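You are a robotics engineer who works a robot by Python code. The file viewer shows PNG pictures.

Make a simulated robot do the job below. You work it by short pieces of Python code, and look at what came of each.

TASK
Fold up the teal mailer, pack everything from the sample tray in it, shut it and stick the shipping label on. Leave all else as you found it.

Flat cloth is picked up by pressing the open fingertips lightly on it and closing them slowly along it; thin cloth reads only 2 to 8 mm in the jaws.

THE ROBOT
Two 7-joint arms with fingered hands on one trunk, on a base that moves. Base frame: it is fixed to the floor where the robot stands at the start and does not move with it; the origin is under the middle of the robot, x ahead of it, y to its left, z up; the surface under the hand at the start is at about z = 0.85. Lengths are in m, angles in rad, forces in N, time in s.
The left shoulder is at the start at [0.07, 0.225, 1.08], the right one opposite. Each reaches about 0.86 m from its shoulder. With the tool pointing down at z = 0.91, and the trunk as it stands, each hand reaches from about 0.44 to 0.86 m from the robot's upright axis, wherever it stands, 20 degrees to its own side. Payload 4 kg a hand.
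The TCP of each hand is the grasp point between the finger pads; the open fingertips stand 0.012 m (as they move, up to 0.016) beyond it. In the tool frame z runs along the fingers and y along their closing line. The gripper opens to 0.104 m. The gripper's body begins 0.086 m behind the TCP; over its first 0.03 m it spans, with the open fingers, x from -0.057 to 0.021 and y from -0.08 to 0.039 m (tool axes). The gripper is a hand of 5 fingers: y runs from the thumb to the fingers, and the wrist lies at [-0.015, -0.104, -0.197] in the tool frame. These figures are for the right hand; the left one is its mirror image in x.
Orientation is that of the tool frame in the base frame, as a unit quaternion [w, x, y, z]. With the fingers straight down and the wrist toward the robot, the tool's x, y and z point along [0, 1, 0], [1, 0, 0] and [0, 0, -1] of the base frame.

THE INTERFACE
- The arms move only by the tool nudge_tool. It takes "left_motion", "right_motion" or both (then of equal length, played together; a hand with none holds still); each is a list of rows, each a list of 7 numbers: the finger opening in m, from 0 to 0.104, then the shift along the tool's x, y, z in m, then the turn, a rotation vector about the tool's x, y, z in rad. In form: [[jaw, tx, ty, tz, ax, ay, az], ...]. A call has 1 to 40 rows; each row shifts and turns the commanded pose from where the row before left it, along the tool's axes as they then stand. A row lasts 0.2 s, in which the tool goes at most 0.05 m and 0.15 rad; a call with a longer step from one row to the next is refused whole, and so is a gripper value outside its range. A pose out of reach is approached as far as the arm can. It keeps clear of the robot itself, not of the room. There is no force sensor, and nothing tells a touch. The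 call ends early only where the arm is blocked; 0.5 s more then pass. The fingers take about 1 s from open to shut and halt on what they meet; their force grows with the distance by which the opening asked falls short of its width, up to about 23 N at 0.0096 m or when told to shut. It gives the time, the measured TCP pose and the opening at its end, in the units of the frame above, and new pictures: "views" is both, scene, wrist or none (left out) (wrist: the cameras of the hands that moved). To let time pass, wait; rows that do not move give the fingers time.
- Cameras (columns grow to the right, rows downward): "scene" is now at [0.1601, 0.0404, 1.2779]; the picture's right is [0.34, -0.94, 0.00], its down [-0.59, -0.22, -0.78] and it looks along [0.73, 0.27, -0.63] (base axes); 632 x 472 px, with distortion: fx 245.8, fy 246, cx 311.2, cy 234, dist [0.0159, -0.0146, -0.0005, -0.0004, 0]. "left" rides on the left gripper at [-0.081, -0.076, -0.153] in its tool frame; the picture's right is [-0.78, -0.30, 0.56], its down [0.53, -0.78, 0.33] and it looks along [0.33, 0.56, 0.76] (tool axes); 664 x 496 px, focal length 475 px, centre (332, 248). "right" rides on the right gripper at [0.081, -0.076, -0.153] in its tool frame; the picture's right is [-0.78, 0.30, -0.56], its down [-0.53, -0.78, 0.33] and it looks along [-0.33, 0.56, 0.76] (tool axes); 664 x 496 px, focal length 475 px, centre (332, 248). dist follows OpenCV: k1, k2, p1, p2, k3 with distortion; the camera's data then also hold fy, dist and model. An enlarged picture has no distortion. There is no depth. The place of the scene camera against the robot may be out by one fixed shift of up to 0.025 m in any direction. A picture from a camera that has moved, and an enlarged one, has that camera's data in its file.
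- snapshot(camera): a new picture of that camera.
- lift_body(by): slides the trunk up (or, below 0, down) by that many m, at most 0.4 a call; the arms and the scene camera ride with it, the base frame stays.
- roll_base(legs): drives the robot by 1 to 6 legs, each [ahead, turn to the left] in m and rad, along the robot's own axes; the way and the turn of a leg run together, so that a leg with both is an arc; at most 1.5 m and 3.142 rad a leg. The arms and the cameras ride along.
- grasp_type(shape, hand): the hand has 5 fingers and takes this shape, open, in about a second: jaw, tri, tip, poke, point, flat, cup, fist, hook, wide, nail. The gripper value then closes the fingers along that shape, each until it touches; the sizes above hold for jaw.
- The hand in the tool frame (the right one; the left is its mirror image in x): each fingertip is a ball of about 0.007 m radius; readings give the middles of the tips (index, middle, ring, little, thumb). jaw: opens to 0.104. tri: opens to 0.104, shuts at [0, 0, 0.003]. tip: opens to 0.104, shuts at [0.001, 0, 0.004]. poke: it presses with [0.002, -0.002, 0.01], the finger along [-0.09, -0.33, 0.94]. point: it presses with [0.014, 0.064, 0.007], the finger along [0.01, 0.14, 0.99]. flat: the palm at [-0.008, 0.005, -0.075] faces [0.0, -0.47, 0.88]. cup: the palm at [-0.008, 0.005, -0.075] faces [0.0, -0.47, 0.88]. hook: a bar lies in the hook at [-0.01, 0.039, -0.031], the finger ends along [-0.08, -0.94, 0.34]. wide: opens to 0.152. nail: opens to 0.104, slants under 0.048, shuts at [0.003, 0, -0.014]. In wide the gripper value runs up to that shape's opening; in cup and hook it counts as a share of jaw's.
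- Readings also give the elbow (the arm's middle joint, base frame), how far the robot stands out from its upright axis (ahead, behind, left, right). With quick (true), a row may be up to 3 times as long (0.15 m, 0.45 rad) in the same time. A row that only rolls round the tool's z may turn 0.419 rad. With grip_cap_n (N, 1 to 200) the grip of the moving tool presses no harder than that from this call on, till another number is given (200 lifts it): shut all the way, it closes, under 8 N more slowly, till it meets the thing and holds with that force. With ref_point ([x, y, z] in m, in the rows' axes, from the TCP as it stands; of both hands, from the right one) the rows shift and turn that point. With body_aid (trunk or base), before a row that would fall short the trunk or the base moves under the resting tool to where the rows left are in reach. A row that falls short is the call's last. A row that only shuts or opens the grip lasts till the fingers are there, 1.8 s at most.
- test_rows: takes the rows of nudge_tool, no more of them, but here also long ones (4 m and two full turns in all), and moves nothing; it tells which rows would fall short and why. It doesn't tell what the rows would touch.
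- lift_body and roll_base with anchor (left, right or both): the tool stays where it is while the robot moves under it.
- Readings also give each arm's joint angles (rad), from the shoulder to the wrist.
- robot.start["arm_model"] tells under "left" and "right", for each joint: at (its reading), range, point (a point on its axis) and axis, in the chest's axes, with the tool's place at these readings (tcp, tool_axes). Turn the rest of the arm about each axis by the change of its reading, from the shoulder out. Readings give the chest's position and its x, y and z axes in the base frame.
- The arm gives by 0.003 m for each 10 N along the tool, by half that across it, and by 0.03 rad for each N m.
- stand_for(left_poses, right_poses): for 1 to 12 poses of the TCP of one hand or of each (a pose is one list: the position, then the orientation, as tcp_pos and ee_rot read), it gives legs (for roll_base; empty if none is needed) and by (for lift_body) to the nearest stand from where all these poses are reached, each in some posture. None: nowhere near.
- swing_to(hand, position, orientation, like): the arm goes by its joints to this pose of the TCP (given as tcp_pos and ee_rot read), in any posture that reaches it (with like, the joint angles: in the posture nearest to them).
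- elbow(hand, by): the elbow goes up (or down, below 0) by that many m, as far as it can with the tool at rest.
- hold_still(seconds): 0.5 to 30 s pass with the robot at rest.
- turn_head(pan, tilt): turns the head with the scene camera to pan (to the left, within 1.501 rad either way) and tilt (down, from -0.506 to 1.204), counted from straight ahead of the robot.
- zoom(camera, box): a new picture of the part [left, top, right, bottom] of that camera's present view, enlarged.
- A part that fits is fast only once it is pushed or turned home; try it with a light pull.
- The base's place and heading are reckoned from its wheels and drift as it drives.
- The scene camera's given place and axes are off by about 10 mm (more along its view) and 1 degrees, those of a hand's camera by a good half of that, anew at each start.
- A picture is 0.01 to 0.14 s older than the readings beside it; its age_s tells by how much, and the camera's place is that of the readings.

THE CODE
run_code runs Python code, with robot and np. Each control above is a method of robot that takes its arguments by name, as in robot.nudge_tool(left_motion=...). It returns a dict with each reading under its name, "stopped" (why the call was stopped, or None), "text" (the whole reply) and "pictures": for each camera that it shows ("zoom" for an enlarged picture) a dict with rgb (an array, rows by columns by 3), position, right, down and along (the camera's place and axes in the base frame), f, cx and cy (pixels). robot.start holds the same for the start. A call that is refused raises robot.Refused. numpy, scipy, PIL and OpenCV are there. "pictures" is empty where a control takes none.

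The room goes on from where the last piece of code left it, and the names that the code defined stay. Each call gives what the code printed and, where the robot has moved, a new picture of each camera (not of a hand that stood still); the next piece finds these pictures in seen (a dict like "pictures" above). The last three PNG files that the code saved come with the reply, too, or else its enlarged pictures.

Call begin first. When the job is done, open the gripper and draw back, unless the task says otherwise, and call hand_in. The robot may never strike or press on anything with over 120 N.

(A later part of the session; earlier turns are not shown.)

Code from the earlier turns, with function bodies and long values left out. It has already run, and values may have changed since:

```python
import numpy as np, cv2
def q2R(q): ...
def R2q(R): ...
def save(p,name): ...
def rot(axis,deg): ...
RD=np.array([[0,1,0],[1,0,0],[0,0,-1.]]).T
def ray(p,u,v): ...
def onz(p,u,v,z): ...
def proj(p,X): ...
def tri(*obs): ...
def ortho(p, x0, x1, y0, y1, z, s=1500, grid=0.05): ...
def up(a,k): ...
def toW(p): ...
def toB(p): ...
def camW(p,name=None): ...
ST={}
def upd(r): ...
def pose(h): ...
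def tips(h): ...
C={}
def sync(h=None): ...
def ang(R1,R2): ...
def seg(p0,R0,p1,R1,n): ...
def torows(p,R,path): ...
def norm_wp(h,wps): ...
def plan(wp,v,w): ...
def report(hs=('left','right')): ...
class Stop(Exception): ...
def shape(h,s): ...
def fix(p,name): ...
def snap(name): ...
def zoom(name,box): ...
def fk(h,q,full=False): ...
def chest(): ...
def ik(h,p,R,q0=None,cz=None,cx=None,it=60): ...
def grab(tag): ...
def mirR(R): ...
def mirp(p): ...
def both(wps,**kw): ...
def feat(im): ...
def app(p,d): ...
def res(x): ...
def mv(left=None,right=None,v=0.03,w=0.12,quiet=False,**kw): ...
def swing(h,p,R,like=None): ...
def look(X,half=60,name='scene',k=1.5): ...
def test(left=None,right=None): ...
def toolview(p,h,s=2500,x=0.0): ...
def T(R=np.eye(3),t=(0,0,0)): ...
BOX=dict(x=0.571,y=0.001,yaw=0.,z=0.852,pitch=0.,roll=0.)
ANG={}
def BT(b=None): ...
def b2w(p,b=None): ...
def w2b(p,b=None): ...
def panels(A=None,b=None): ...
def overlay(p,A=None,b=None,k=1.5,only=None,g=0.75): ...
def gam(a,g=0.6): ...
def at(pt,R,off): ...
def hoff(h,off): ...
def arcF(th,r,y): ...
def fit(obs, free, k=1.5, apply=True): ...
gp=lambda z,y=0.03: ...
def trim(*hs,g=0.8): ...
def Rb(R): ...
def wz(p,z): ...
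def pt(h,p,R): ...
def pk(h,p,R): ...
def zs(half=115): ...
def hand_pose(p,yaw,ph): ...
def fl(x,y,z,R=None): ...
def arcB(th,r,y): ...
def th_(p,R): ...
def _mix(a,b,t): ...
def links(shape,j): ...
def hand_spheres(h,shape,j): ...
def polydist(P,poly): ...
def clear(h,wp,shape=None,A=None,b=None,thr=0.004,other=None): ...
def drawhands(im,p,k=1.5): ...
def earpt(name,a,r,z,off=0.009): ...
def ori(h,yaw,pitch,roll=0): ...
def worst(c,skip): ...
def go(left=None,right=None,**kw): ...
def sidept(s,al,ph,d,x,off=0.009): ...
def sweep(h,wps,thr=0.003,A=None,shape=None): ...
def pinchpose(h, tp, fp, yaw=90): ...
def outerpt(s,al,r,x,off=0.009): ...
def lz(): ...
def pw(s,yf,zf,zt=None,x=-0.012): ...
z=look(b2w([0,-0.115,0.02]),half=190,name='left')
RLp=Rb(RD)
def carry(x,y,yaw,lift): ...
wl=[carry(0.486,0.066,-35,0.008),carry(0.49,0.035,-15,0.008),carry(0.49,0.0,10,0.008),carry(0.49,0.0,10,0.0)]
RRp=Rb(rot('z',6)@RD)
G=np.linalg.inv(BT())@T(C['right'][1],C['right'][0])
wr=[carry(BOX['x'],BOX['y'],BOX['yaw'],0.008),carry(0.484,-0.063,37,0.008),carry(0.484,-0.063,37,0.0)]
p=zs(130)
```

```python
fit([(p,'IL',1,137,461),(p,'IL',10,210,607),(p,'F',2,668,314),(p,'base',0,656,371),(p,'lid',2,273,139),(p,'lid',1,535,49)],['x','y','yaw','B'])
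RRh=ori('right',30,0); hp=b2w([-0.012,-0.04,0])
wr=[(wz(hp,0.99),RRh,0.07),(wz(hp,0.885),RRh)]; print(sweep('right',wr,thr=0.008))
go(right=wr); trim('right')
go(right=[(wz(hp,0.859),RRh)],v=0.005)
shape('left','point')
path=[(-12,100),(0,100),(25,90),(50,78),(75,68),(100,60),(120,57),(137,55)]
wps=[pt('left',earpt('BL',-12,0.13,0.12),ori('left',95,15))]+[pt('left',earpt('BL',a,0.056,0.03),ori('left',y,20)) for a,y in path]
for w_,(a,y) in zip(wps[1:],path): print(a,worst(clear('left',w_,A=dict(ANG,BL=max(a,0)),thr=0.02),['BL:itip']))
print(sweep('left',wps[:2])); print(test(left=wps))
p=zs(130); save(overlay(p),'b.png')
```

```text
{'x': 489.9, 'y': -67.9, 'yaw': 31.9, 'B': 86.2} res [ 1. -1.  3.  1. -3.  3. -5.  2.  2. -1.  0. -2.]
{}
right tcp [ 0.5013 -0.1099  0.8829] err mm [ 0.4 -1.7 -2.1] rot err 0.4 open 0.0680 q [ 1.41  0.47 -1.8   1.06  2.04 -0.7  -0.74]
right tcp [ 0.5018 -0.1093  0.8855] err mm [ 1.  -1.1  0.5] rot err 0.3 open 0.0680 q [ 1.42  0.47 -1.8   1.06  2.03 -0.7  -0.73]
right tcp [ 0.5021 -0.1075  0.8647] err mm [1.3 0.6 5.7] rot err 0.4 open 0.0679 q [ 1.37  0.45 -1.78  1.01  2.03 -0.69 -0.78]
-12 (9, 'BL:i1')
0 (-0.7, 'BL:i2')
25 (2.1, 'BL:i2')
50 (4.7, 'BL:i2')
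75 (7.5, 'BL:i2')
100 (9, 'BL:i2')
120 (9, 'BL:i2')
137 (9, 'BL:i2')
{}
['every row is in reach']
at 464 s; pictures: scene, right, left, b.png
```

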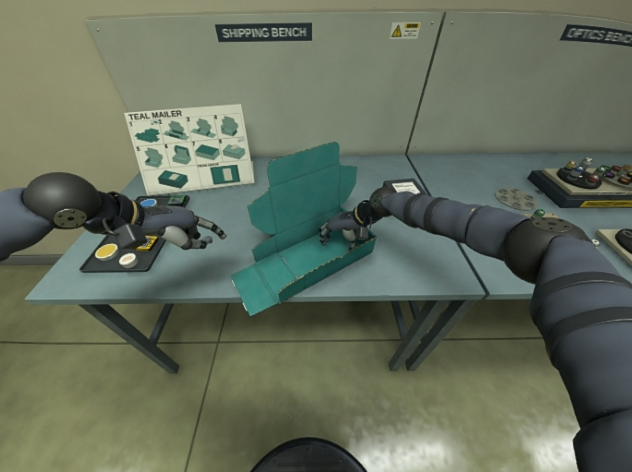

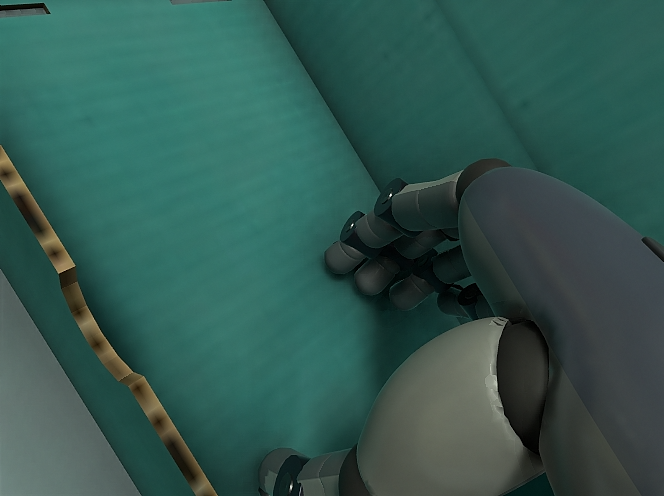

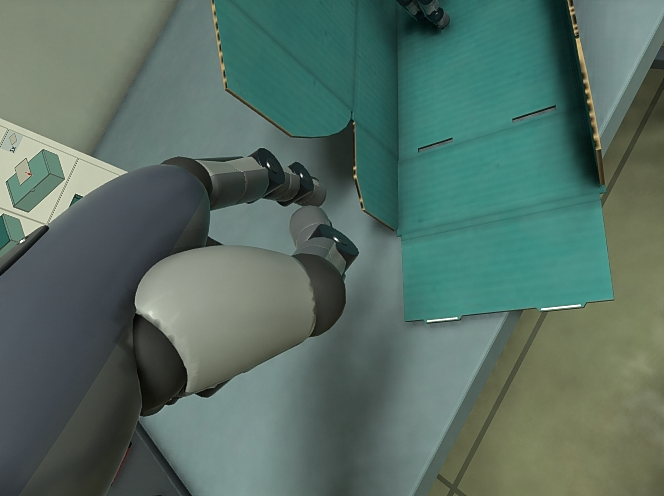

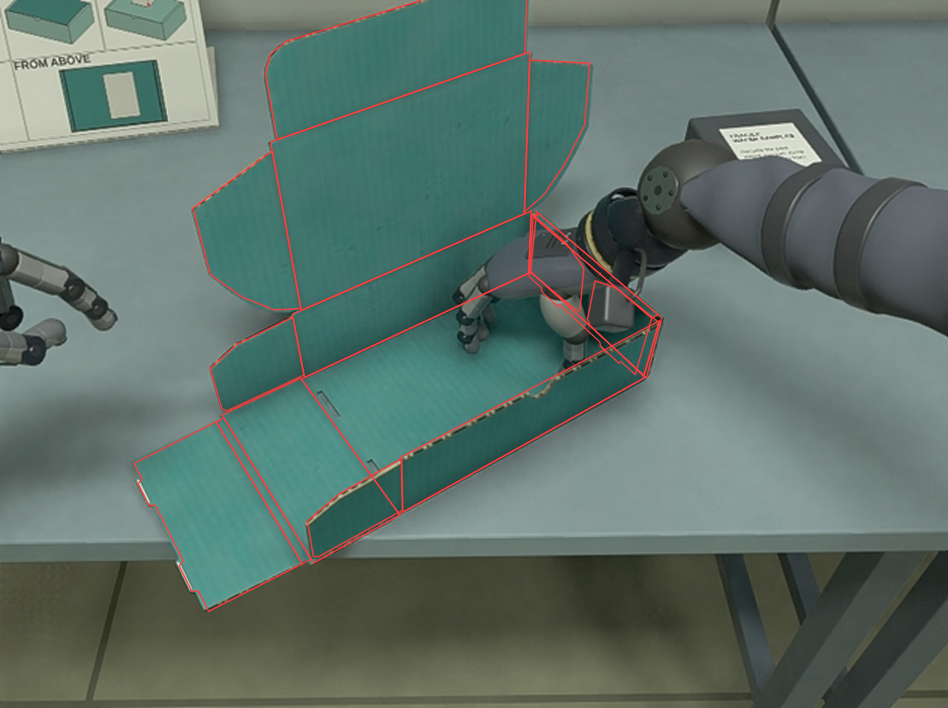

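```python
go(left=wps[:2]); trim('left')
go(left=wps[2:6],v=0.008,w=0.06)
go(left=wps[6:],v=0.008,w=0.06)
ANG['BL']=135; p=zs(130); save(overlay(p),'a.png')
go(left=[wps[-2],wps[-3],wps[-4],pt('left',b2w([0.01,0.19,0.05]),ori('left',65,20))],v=0.01)
ANG['BL']=90; p=zs(130); save(overlay(p),'b.png')
```

```text
left tcp [0.4716 0.1917 0.8615] err mm [-3.  -0.2  0.6] rot err 0.2 open 0.0002 q [ 0.99  0.7  -1.21  1.05  2.23 -0.86 -1.39]
left tcp [0.4757 0.1938 0.8607] err mm [ 1.1  1.9 -0.2] rot err 0.2 open 0.0002 q [ 1.01  0.7  -1.25  1.04  2.26 -0.86 -1.41]
left tcp [0.4012 0.1157 0.8624] err mm [2.2 0.8 1.5] rot err 0.3 open 0.0961 q [ 0.77  0.84 -1.23  1.81  0.49 -0.5   0.62]
left tcp [0.429  0.0603 0.8601] err mm [ 2.6  0.8 -0.8] rot err 0.1 open 0.0961 q [ 0.67  0.57 -1.09  1.75  0.17 -0.82  0.84]
left tcp [0.3595 0.1433 0.8818] err mm [2.4 1.2 0.9] rot err 0.4 open 0.0002 q [ 0.66  0.98 -1.14  2.02  0.38 -0.6   0.75]
at 476 s; pictures: scene, left, a.png, b.png
```

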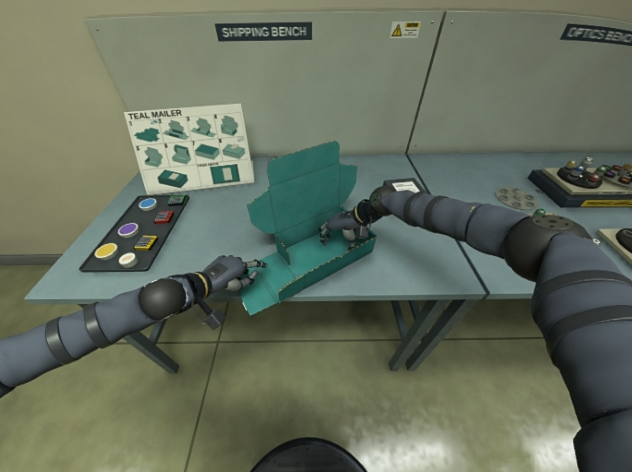

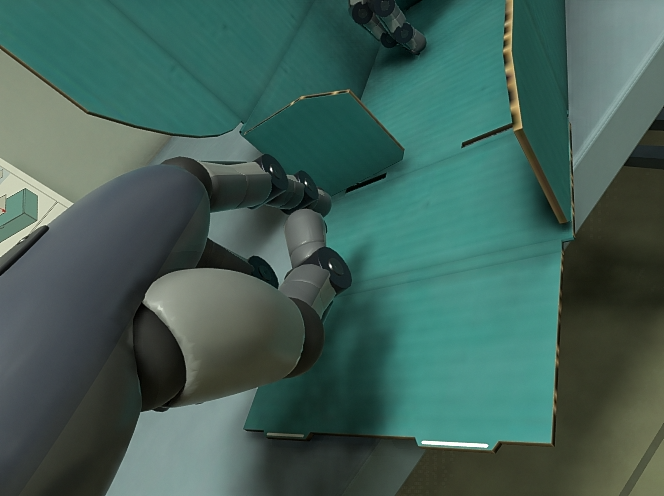

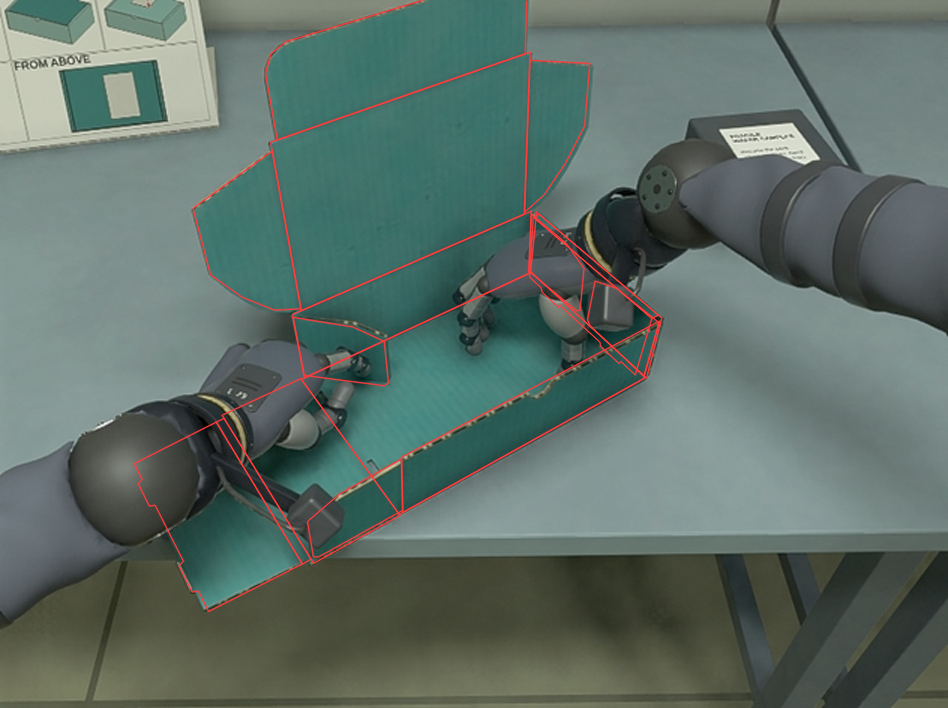

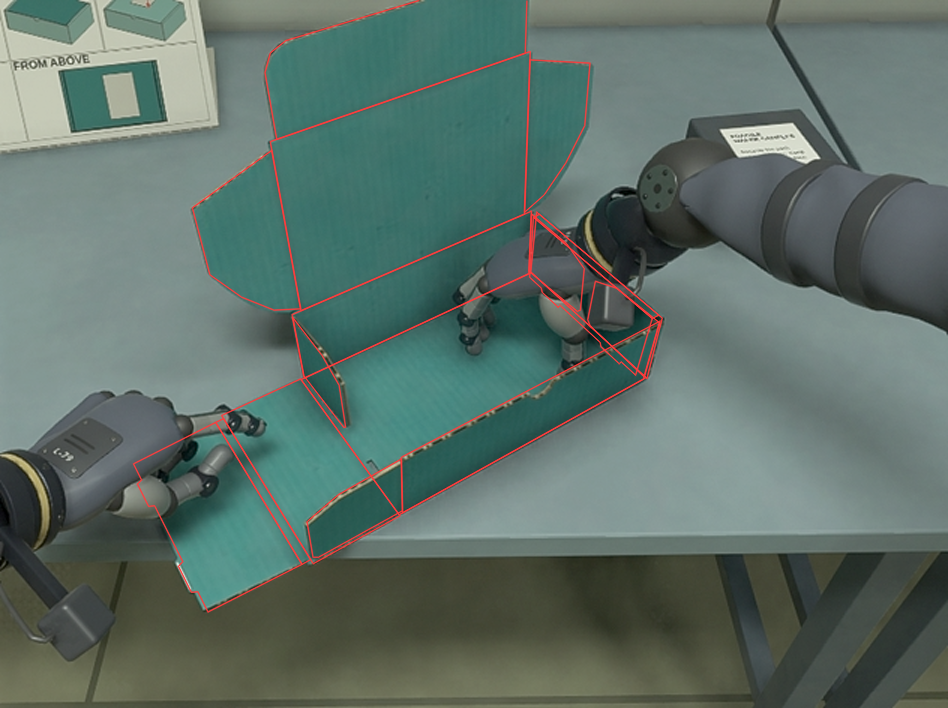

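```python
ANG['BL']=92
path=[(-14,50),(0,50),(25,52),(50,56),(75,62),(100,70),(120,75),(136,78)]
wps=[pt('left',b2w([0.0,0.20,0.13]),ori('left',60,12)),pt('left',earpt('FL',-14,0.058,0.12),ori('left',50,12))]+[pt('left',earpt('FL',a,0.056,0.032),ori('left',y,12)) for a,y in path]
print(sweep('left',wps[:3]))
go(left=wps[:3]); trim('left')
go(left=wps[3:],v=0.008,w=0.06)
ANG['FL']=135; p=zs(130); save(overlay(p),'a.png')
go(left=[wps[-2],wps[-3],wps[-4],pt('left',b2w([-0.02,0.20,0.06]),ori('left',70,12)),pt('left',b2w([-0.03,0.25,0.06]),ori('left',70,20))],v=0.01)
ANG['FL']=90; p=zs(130); save(overlay(p),'b.png')
```

```text
{}
left tcp [0.2612 0.0573 0.8728] err mm [2.7 0.2 1.6] rot err 0.1 open 0.0002 q [ 0.63  0.69 -1.32  2.27  0.01 -1.32  1.16]
left tcp [0.2588 0.0579 0.8691] err mm [ 0.3  0.8 -2.1] rot err 0.2 open 0.0002 q [ 0.62  0.69 -1.32  2.27  0.   -1.32  1.16]
left tcp [0.3829 0.0428 0.8702] err mm [ 0.2  1.9 -1. ] rot err 0.4 open 0.0962 q [ 1.02  0.69 -1.45  1.79  0.73 -0.65  0.51]
left tcp [0.2939 0.1764 0.8912] err mm [-1.4  1.1  0.3] rot err 0.2 open 0.0962 q [ 0.67  1.22 -1.26  2.19  0.32 -0.43  0.83]
at 489 s; pictures: scene, left, a.png, b.png
```

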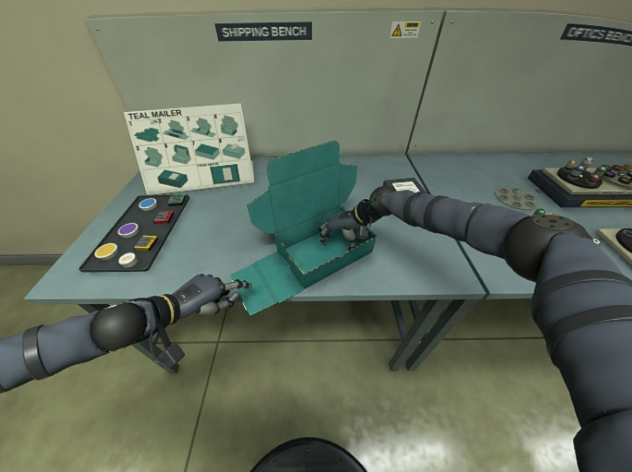

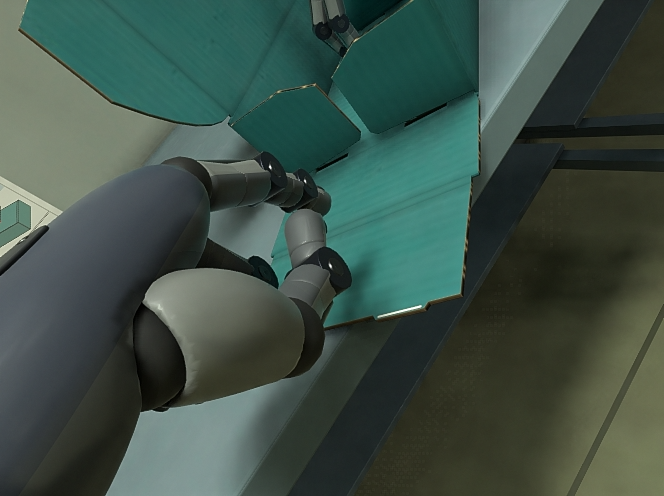

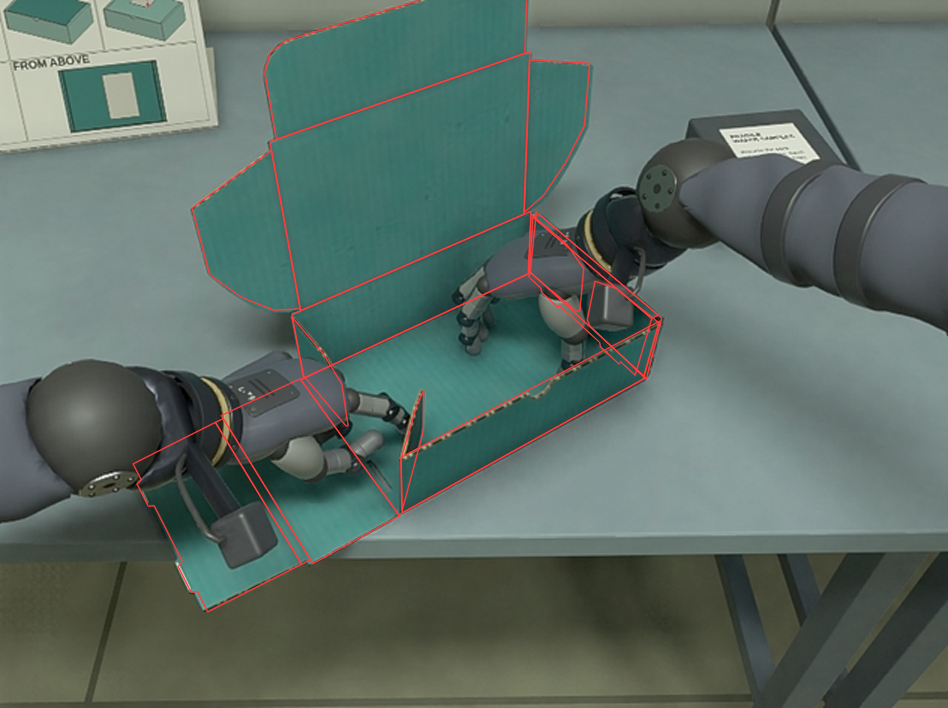

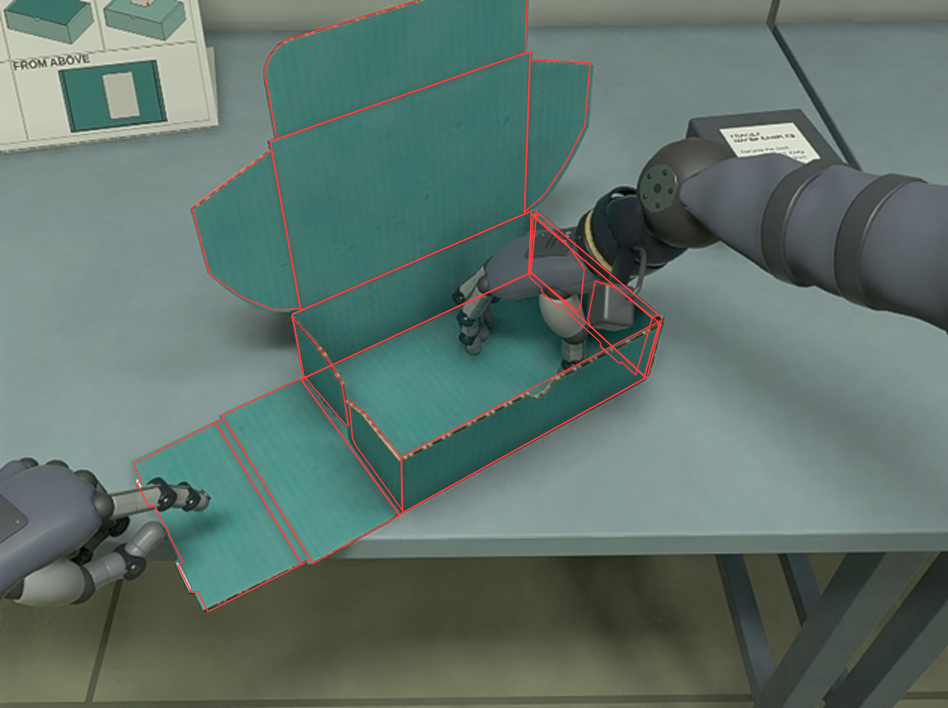

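```python
PATHA=[(-8,0,0.058,-0.055,60,40),(0,0,0.058,-0.055,60,40),(20,15,0.052,-0.045,62,38),(45,22,0.05,-0.035,68,34),(70,28,0.05,-0.025,74,28),(90,32,0.05,-0.02,78,20),(91,60,0.05,-0.02,78,12),(91,90,0.05,-0.02,78,0),(91,110,0.05,-0.02,78,-8)]
wA=[pt('left',sidept(1,al,ph,d_,x),ori('left',yaw,pitch)) for al,ph,d_,x,yaw,pitch in PATHA]
for w_,(al,ph,*_) in zip(wA,PATHA): print(al,ph,clear('left',w_,A=dict(ANG,SL=max(al,0),IL=ph),thr=0.008))
pre=[pt('left',b2w([-0.115,0.26,0.04]),ori('left',62,28)),pt('left',b2w([-0.12,0.27,0.0]),ori('left',60,35)),pt('left',b2w([-0.11,0.275,-0.035]),ori('left',60,40))]
s_=sweep('left',pre+wA[:1]); print(s_); assert not s_
print(test(left=pre+wA))
go(left=pre+wA[:1]); trim('left')
go(left=wA[1:6],v=0.008,w=0.05)
ANG.update(SL=90,IL=32); p=zs(130); save(overlay(p),'a.png')
```

```text
-8 0 {'IL:i1': 7.5, 'IL:i2': 6.1}
0 0 {'IL:i2': -7.5, 'IL:itip': -6.8}
20 15 {'IL:i2': 0.3, 'IL:itip': 0.5}
45 22 {'IL:i2': 7.3, 'IL:itip': 0.5}
70 28 {'IL:itip': 0.5}
90 32 {'IL:itip': 0.5}
91 60 {'IL:itip': 0.5}
91 90 {'IL:itip': 0.5}
91 110 {'IL:itip': 0.5}
{}
['every row is in reach']
left tcp [0.2702 0.1587 0.7836] err mm [-0.8  0.8 -0.6] rot err 0.1 open 0.0962 q [-0.12  0.87 -0.8   1.89 -1.5  -0.36  2.11]
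left tcp [0.2706 0.1579 0.7842] err mm [-0.4  0.   0. ] rot err 0.1 open 0.0962 q [-0.12  0.87 -0.8   1.89 -1.49 -0.36  2.1 ]
left tcp [0.3883 0.0609 0.9573] err mm [ 0.1  0.3 -0.5] rot err 0.5 open 0.0962 q [ 1.36  0.84 -1.71  1.94  0.66 -0.46  0.79]
at 499 s; pictures: scene, left, a.png
```

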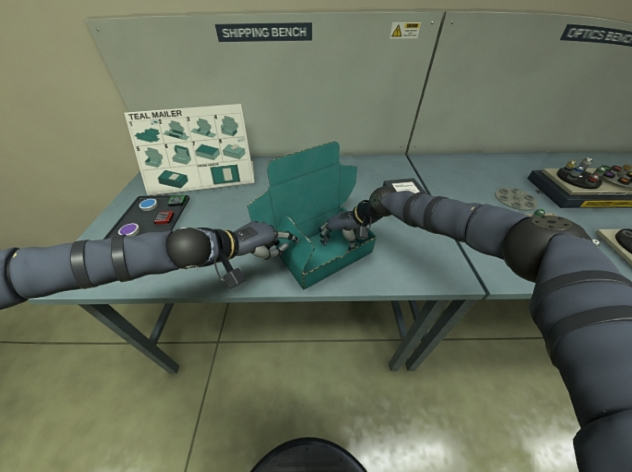

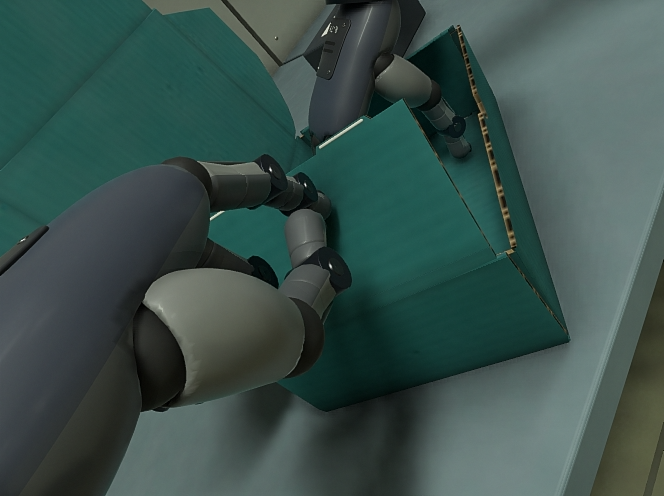

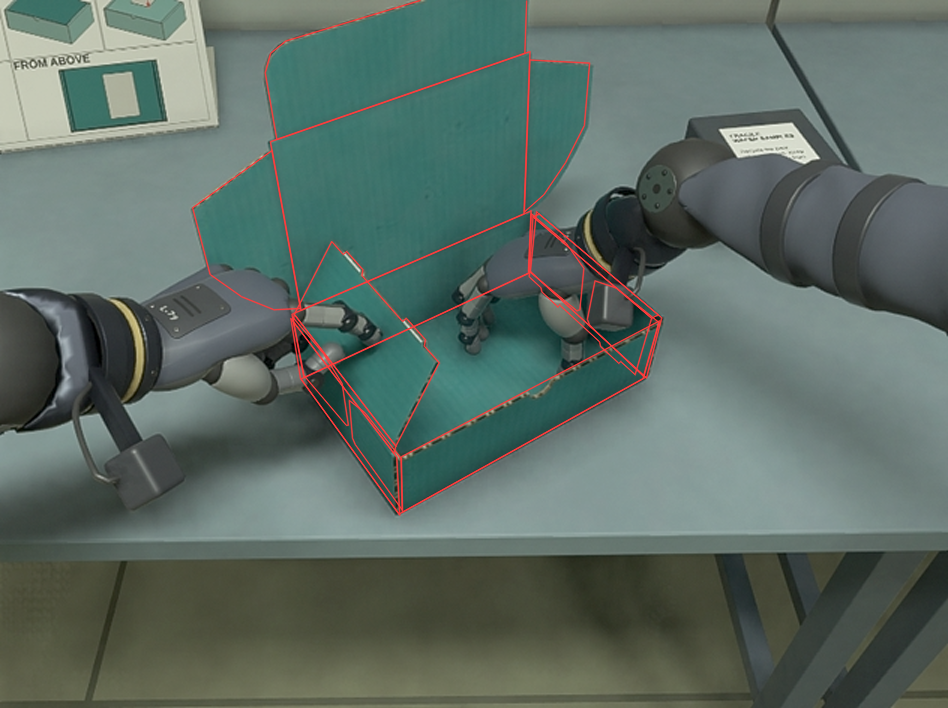

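```python
go(left=wA[6:],v=0.008,w=0.05)
ANG.update(SL=90,IL=110); save(overlay(snap('right')),'c.png')
rel=[wA[7],wA[6],pt('left',sidept(1,75,50,0.05,-0.02),ori('left',78,18)),pt('left',sidept(1,55,45,0.05,-0.02),ori('left',78,25)),pt('left',b2w([-0.02,0.24,0.125]),ori('left',80,25))]
go(left=rel,v=0.012,w=0.06)
ANG.update(SL=64,IL=60); p=zs(130); save(overlay(p),'b.png')
PB=[(64,62,0.058,0.052),(77,76,0.058,0.052),(90,90,0.056,0.05),(90,110,0.052,0.05),(90,130,0.044,0.05),(90,145,0.034,0.054)]
wB=[pinchpose('left',outerpt(1,al,r_,-0.012),sidept(1,al,ph,d_,-0.012)) for al,ph,r_,d_ in PB]
for wp,(al,ph,_,_) in zip(wB,PB): print(al,ph,'j %.3f tilt %.0f'%(wp[2],np.degrees(np.arcsin(wp[1][2,1]))),clear('left',wp,'jaw',A=dict(ANG,SL=al,IL=ph),thr=0.003))
print(wB[3][1])
```

```text
left tcp [0.4054 0.0304 0.9284] err mm [ 0.3 -1.8  0.4] rot err 0.3 open 0.0000 q [ 1.56  0.46 -1.88  1.57  1.36 -0.78  0.43]
left tcp [0.3206 0.1762 0.9506] err mm [ 1.4 -0.1 -0.3] rot err 0.4 open 0.0000 q [ 1.32  1.26 -1.83  2.11  0.62 -0.13  0.65]
64 62 j 0.061 tilt 71 {'SL:ttip': 0.4, 'IL:itip': 0.0, 'IL:mtip': -0.5}
77 76 j 0.059 tilt 47 {'SL:ttip': 0.3, 'IL:itip': 0.0, 'IL:mtip': -0.4}
90 90 j 0.056 tilt 26 {'SL:ttip': 0.2, 'IL:itip': 0.0, 'IL:mtip': -0.4}
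90 110 j 0.052 tilt 14 {'SL:ttip': 0.1, 'IL:itip': 0.1, 'IL:mtip': -0.3, 'IL:rtip': 3.0}
90 130 j 0.045 tilt 6 {'SL:ttip': 0.1, 'IL:itip': 0.2, 'IL:mtip': -0.2, 'IL:rtip': 2.6}
90 145 j 0.039 tilt 2 {'SL:ttip': 0.0, 'IL:itip': 0.2, 'IL:mtip': -0.0, 'IL:rtip': 2.1}
[[ 0.8493  0.5119  0.1293]
 [ 0.528  -0.8234 -0.208 ]
 [-0.      0.245  -0.9695]]
at 507 s; pictures: scene, left, c.png, b.png
```

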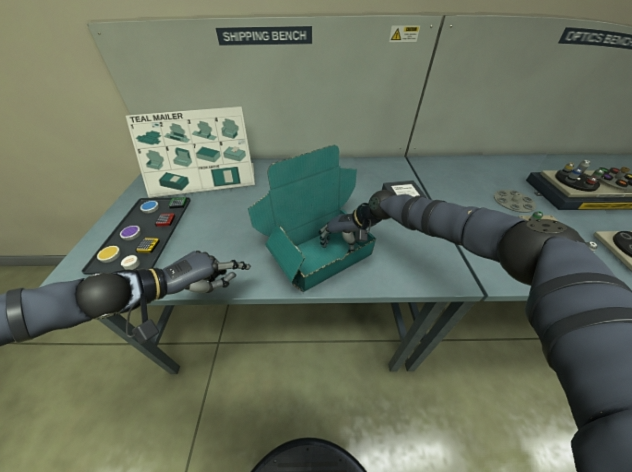

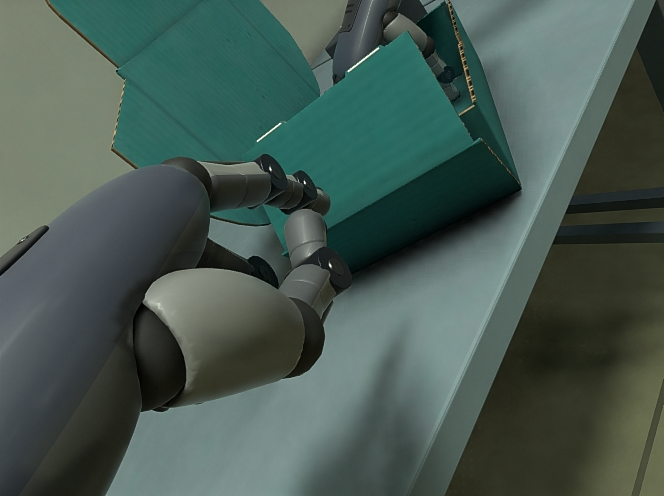

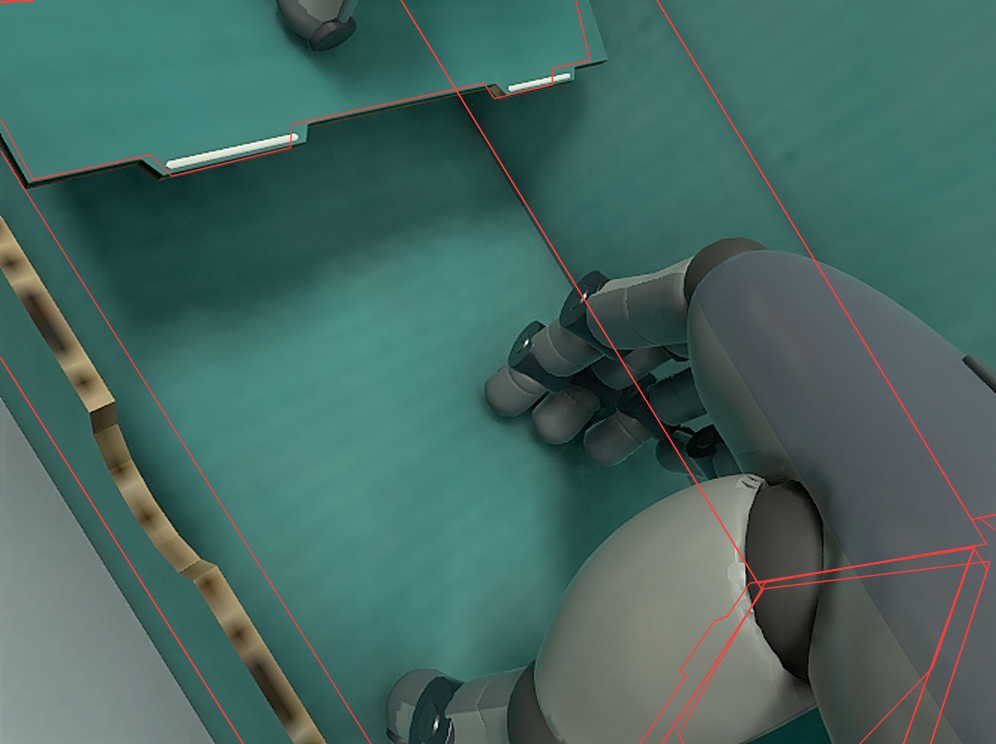

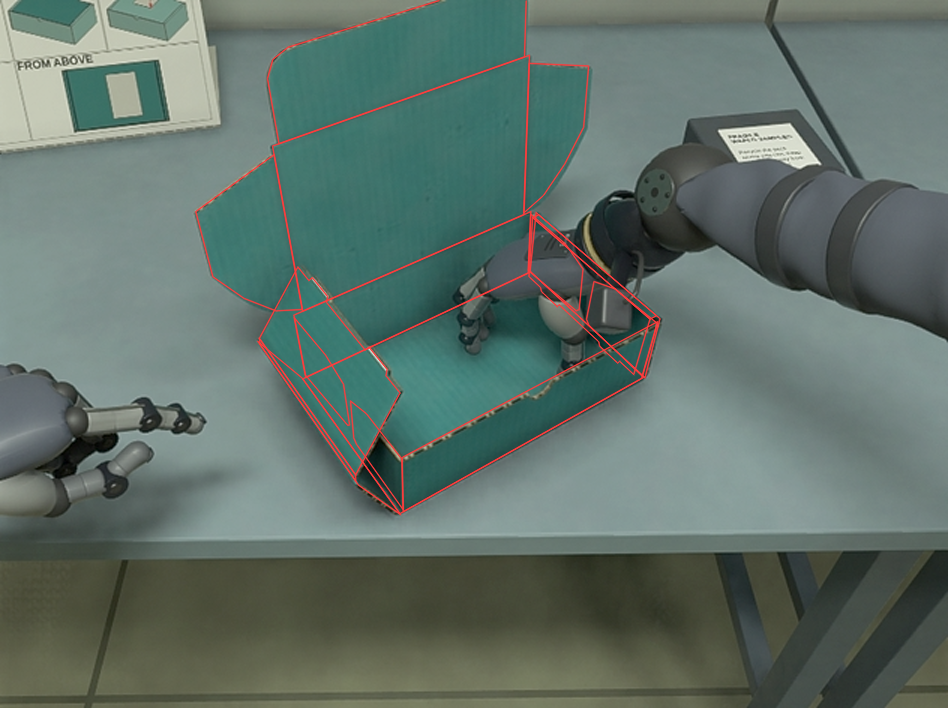

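```python
def rz(): return gam(zoom('right',[0,0,344,200])['rgb'],.6)[0:400]
a0=(wB[0][0]-0.04*wB[0][1][:,2],wB[0][1],wB[0][2])
go(left=[(a0[0]-0.03*a0[1][:,2]+[0,0,0.02],a0[1])]); shape('left','jaw')
go(left=[a0]); trim('left')
go(left=wB[:3],v=0.006,w=0.05)
go(left=wB[3:],v=0.004,w=0.04); ims=[rz()]
go(left=[pw(1,0.078,0.018)],v=0.004); go(left=[pw(1,0.090,0.018)],v=0.003); ims.append(rz())
w4=pw(1,0.098,0.020); go(left=[(w4[0],w4[1],0.0),None,None],v=0.003); ims.append(rz())
save(np.vstack(ims),'a.png'); print([w2b(t) for t in tips('left')[[0,4]]])
```

```text
left tcp [0.3689 0.1065 0.9797] err mm [ 1.9 -0.8 -0.7] rot err 0.3 open 0.0000 q [ 0.56  0.92 -1.11  1.66  0.48  0.7   0.47]
left tcp [0.3844 0.0812 0.9505] err mm [ 2.5 -2.   0.1] rot err 0.2 open 0.0602 q [ 0.58  0.8  -1.14  1.54  0.45  0.73  0.46]
left tcp [0.3812 0.0838 0.9484] err mm [-0.7  0.6 -2. ] rot err 0.1 open 0.0612 q [ 0.57  0.81 -1.14  1.54  0.45  0.72  0.46]
left tcp [0.4249 0.0136 0.9255] err mm [-0.8  0.9 -0.7] rot err 0.3 open 0.0565 q [ 1.46  0.63 -1.96  1.63  0.54 -0.04  0.92]
left tcp [0.4236 0.0163 0.8905] err mm [-0.1  0.3  0.5] rot err 0.4 open 0.0390 q [ 1.85  0.19 -2.56  1.47  0.06  0.09  1.96]
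left tcp [0.4233 0.0138 0.8745] err mm [-0.6 -1.8  1.5] rot err 0.6 open 0.0409 q [ 1.82  0.16 -2.57  1.44 -0.2   0.1   2.22]
left tcp [0.4194 0.0209 0.8723] err mm [-1.3  0.2 -0.7] rot err 0.4 open 0.0286 q [ 1.82  0.18 -2.57  1.46 -0.2   0.09  2.22]
left tcp [0.4181 0.0241 0.8723] err mm [-0.5 -0.  -2.7] rot err 0.3 open 0.0203 q [ 1.82  0.18 -2.57  1.47 -0.2   0.09  2.21]
[array([-0.0194,  0.1   ,  0.0174]), array([-0.0125,  0.1297,  0.0179])]
at 524 s; pictures: scene, left, a.png
```

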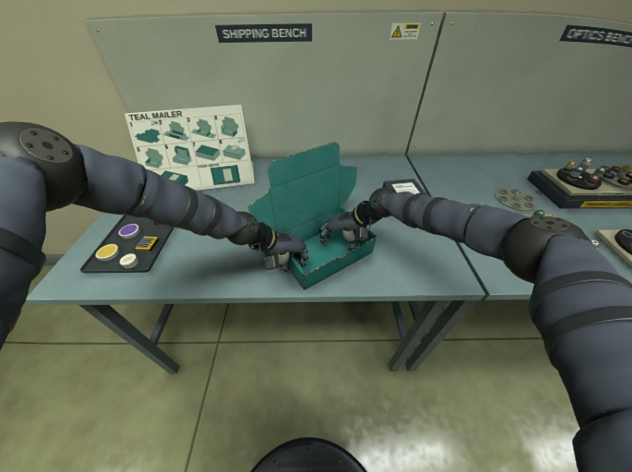

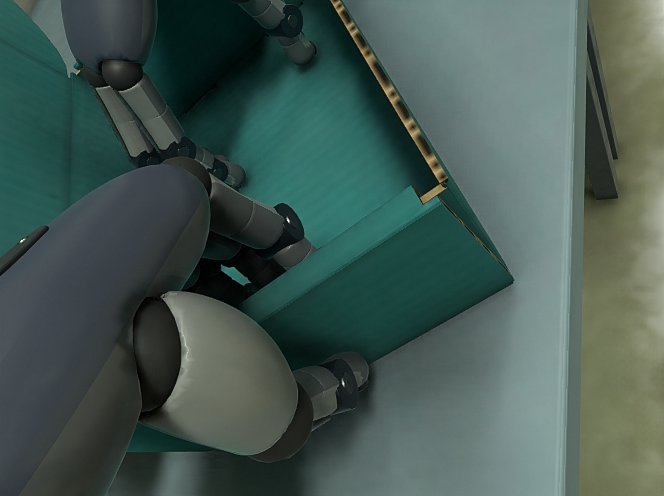

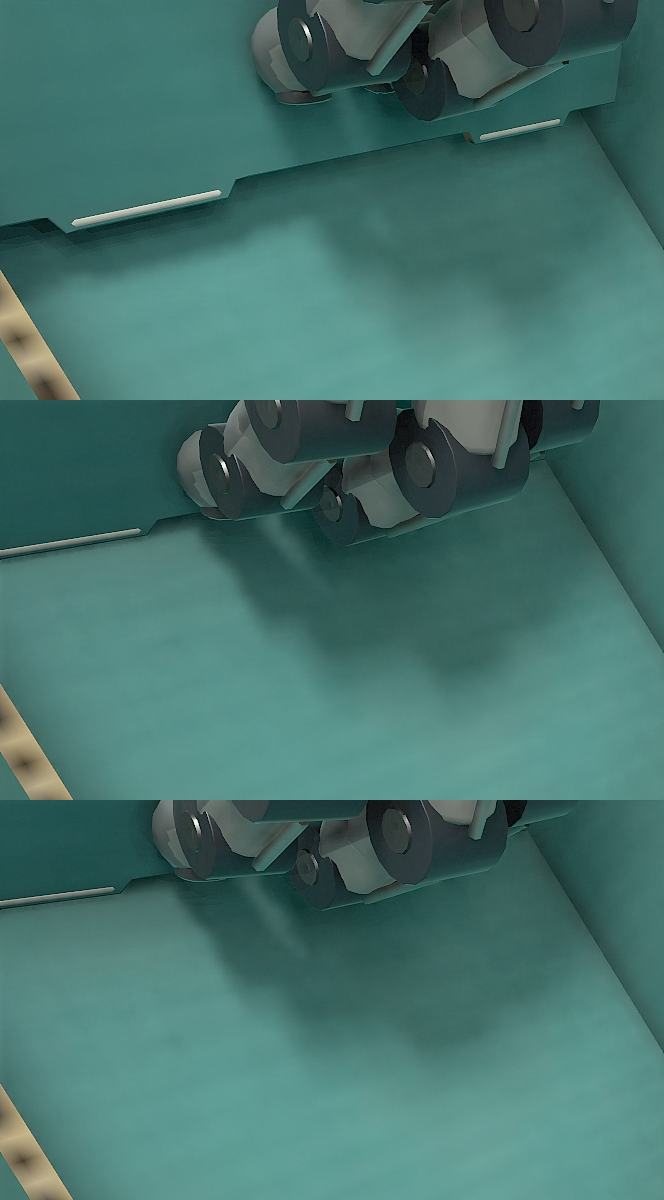

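```python
p0,R0=C['left']; tp=b2w([-0.012,0.1335,0.02]); ax=b2w([1,0,0])-b2w([0,0,0]); ey=b2w([0,1,0])-b2w([0,0,0])
ims=[]
for a,dy in ((5,0.001),(10,0.002),(13,0.003)):
    D=rot(ax,-a); go(left=[(tp+D@(p0-tp)+dy*ey,D@R0),None],w=0.03); ims.append(rz())
    if ST['left_opening']<0.0108: break
save(np.vstack(ims),'a.png')
```

```text
left tcp [0.4166 0.0261 0.8747] err mm [-1.3  0.9 -1.8] rot err 0.2 open 0.0117 q [ 1.78  0.28 -2.49  1.51 -0.24  0.04  2.15]
left tcp [0.4165 0.0261 0.8762] err mm [-0.6 -0.4 -1.8] rot err 0.3 open 0.0115 q [ 1.71  0.38 -2.4   1.54 -0.3  -0.    2.08]
left tcp [0.4164 0.0275 0.8751] err mm [-0.1 -0.1 -3.8] rot err 0.7 open 0.0116 q [ 1.66  0.44 -2.33  1.56 -0.34 -0.01  2.04]
at 529 s; pictures: scene, left, a.png
```

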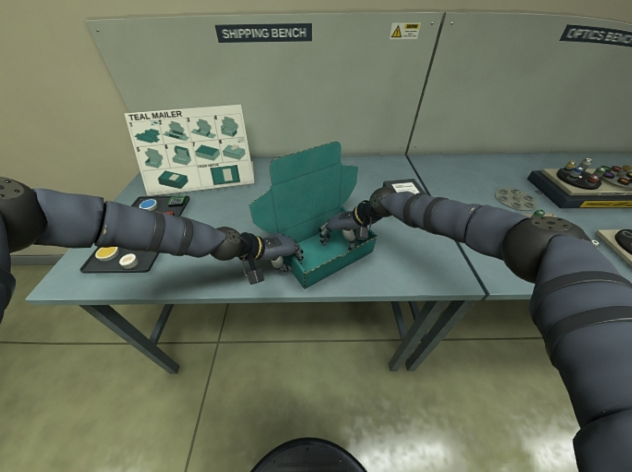

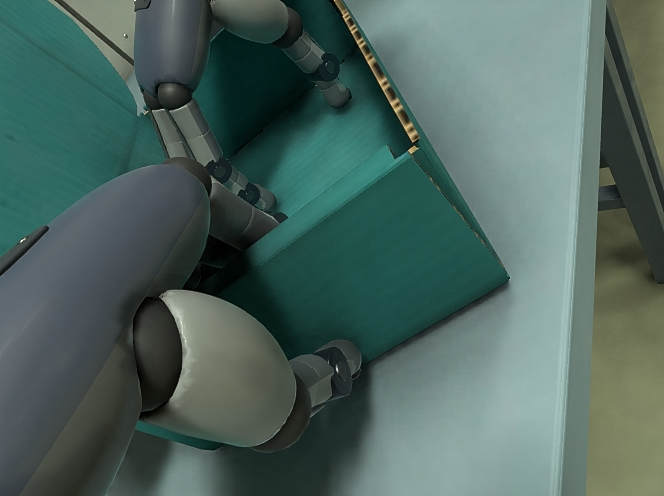

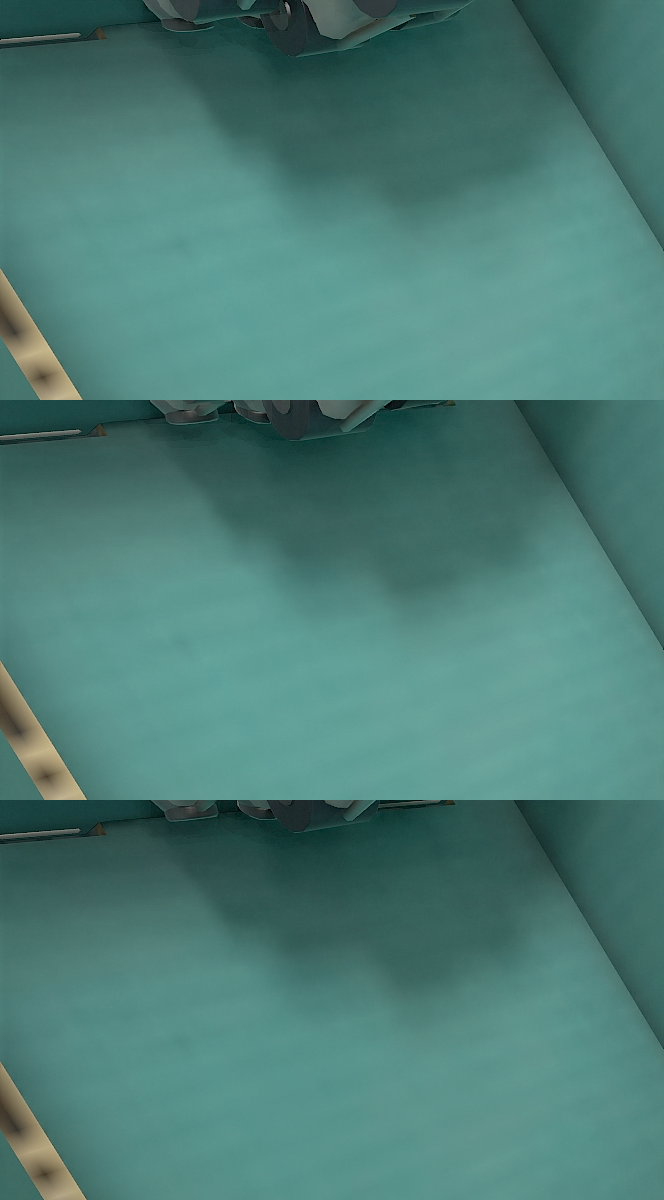

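```python
go(left=[(p0+0.002*ey,R0)],w=0.04,v=0.002)
go(left=[(p0+0.002*ey+[0,0,-0.003],rot(ax,3)@R0)],w=0.04,v=0.002)
go(left=[(p0+0.003*ey+[0,0,-0.002],R0,0.022),None])
go(left=[(None,None,0.04),None,(C['left'][0]+[0,0,0.10],None)],v=0.012)
ANG.update(SL=90,IL=180)
go(left=[([0.36,0.22,1.04],rot('z',-35)@RD)],right=[(wz(C['right'][0],0.90),None)],quiet=True)
Rr2=ori('right',50,12)
wr=[(wz(C['right'][0],0.97),None),(b2w([-0.03,-0.03,0.115]),Rr2)]; print(sweep('right',wr)); go(right=wr)
z=look(b2w([0,0.115,0.02]),half=190,name='right'); save(up(gam(z['rgb'],.55),1.5),'a.png')
p=zs(130); save(overlay(p),'b.png')
```

```text
left tcp [0.4171 0.027  0.8727] err mm [-0.5  1.2 -2.3] rot err 0.3 open 0.0090 q [ 1.82  0.2  -2.55  1.47 -0.35  0.1   2.34]
left tcp [0.4177 0.0264 0.8716] err mm [ 0.2  0.6 -0.4] rot err 0.3 open 0.0089 q [ 1.82  0.16 -2.57  1.44 -0.5   0.15  2.52]
left tcp [0.4171 0.0268 0.8726] err mm [ 0.1  0.2 -0.4] rot err 0.2 open 0.0211 q [ 1.8   0.21 -2.54  1.47 -0.51  0.1   2.49]
left tcp [0.415  0.0283 0.9735] err mm [-2.   1.7  0.5] rot err 0.2 open 0.0389 q [ 2.05  0.25 -2.52  1.59 -0.52  0.22  2.6 ]
['left hand would fall short: row 1 (row 1: joint 3, 7 at its end (1 is at the shoulder); short by 0.138 m and 0.279 rad; another posture of the arm reaches the last pose; with body_aid the robot looks for a place from which the rows are in reach)']
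Traceback (most recent call last):
  File "code82", line 7, in <module>
    go(left=[([0.36,0.22,1.04],rot('z',-35)@RD)],right=[(wz(C['right'][0],0.90),None)],quiet=True)
    ~~^^^^^^^^^^^^^^^^^^^^^^^^^^^^^^^^^^^^^^^^^^^^^^^^^^^^^^^^^^^^^^^^^^^^^^^^^^^^^^^^^^^^^^^^^^^^
Stop: not in reach
at 536 s; pictures: scene, left
```

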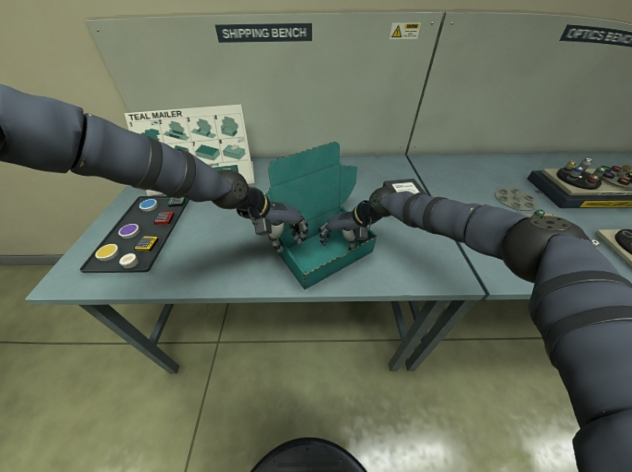

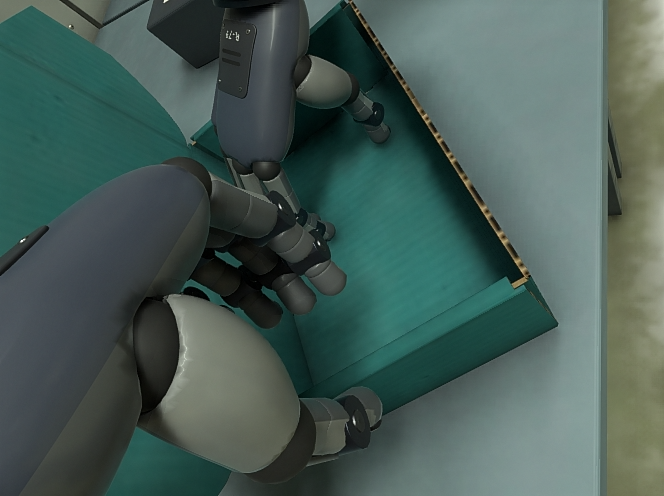

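```python
R0=C['left'][1]
wl=[([0.38,0.20,1.02],rot('z',0)@R0)]; print(sweep('left',wl),test(left=wl))
go(left=wl)
tp=([0.40,0.27,1.06],rot('z',-35)@RD)
q,e=ik('left',*tp,q0=[1.4,1.1,-1.4,2.0,1.3,-1.0,0.3]); print(q,e)
swing('left',*tp,like=q)
go(right=[(wz(C['right'][0],0.90),None)],quiet=True)
Rr2=ori('right',50,12)
wr=[(wz(C['right'][0],0.97),None),(b2w([-0.03,-0.03,0.115]),Rr2)]; print(sweep('right',wr)); go(right=wr)
z=look(b2w([0,0.115,0.02]),half=190,name='right'); save(up(gam(z['rgb'],.55),1.5),'a.png')
p=zs(130); save(overlay(p),'b.png')
```

```text
{} ['every row is in reach']
left tcp [0.3791 0.2009 1.0195] err mm [-0.9  0.9 -0.5] rot err 0.3 open 0.0391 q [ 2.22  0.8  -2.54  1.79 -0.74  0.47  2.46]
[ 1.4643  1.1314 -1.3609  1.8011  1.5157 -1.0478  0.0602] 0.00022083560542942107
None
left tcp [0.3983 0.2708 1.061 ] err mm [-1.7  0.8  1. ] rot err 0.3 open 0.0391 q [ 1.4   1.13 -1.29  1.81  1.5  -1.06  0.06]
{}
right tcp [ 0.4831 -0.108   0.9678] err mm [2.8 1.2 0.8] rot err 0.2 open 0.0706 q [ 1.37  0.56 -1.5   1.06  2.23 -1.01 -1.21]
at 544 s; pictures: scene, right, left, a.png, b.png
```

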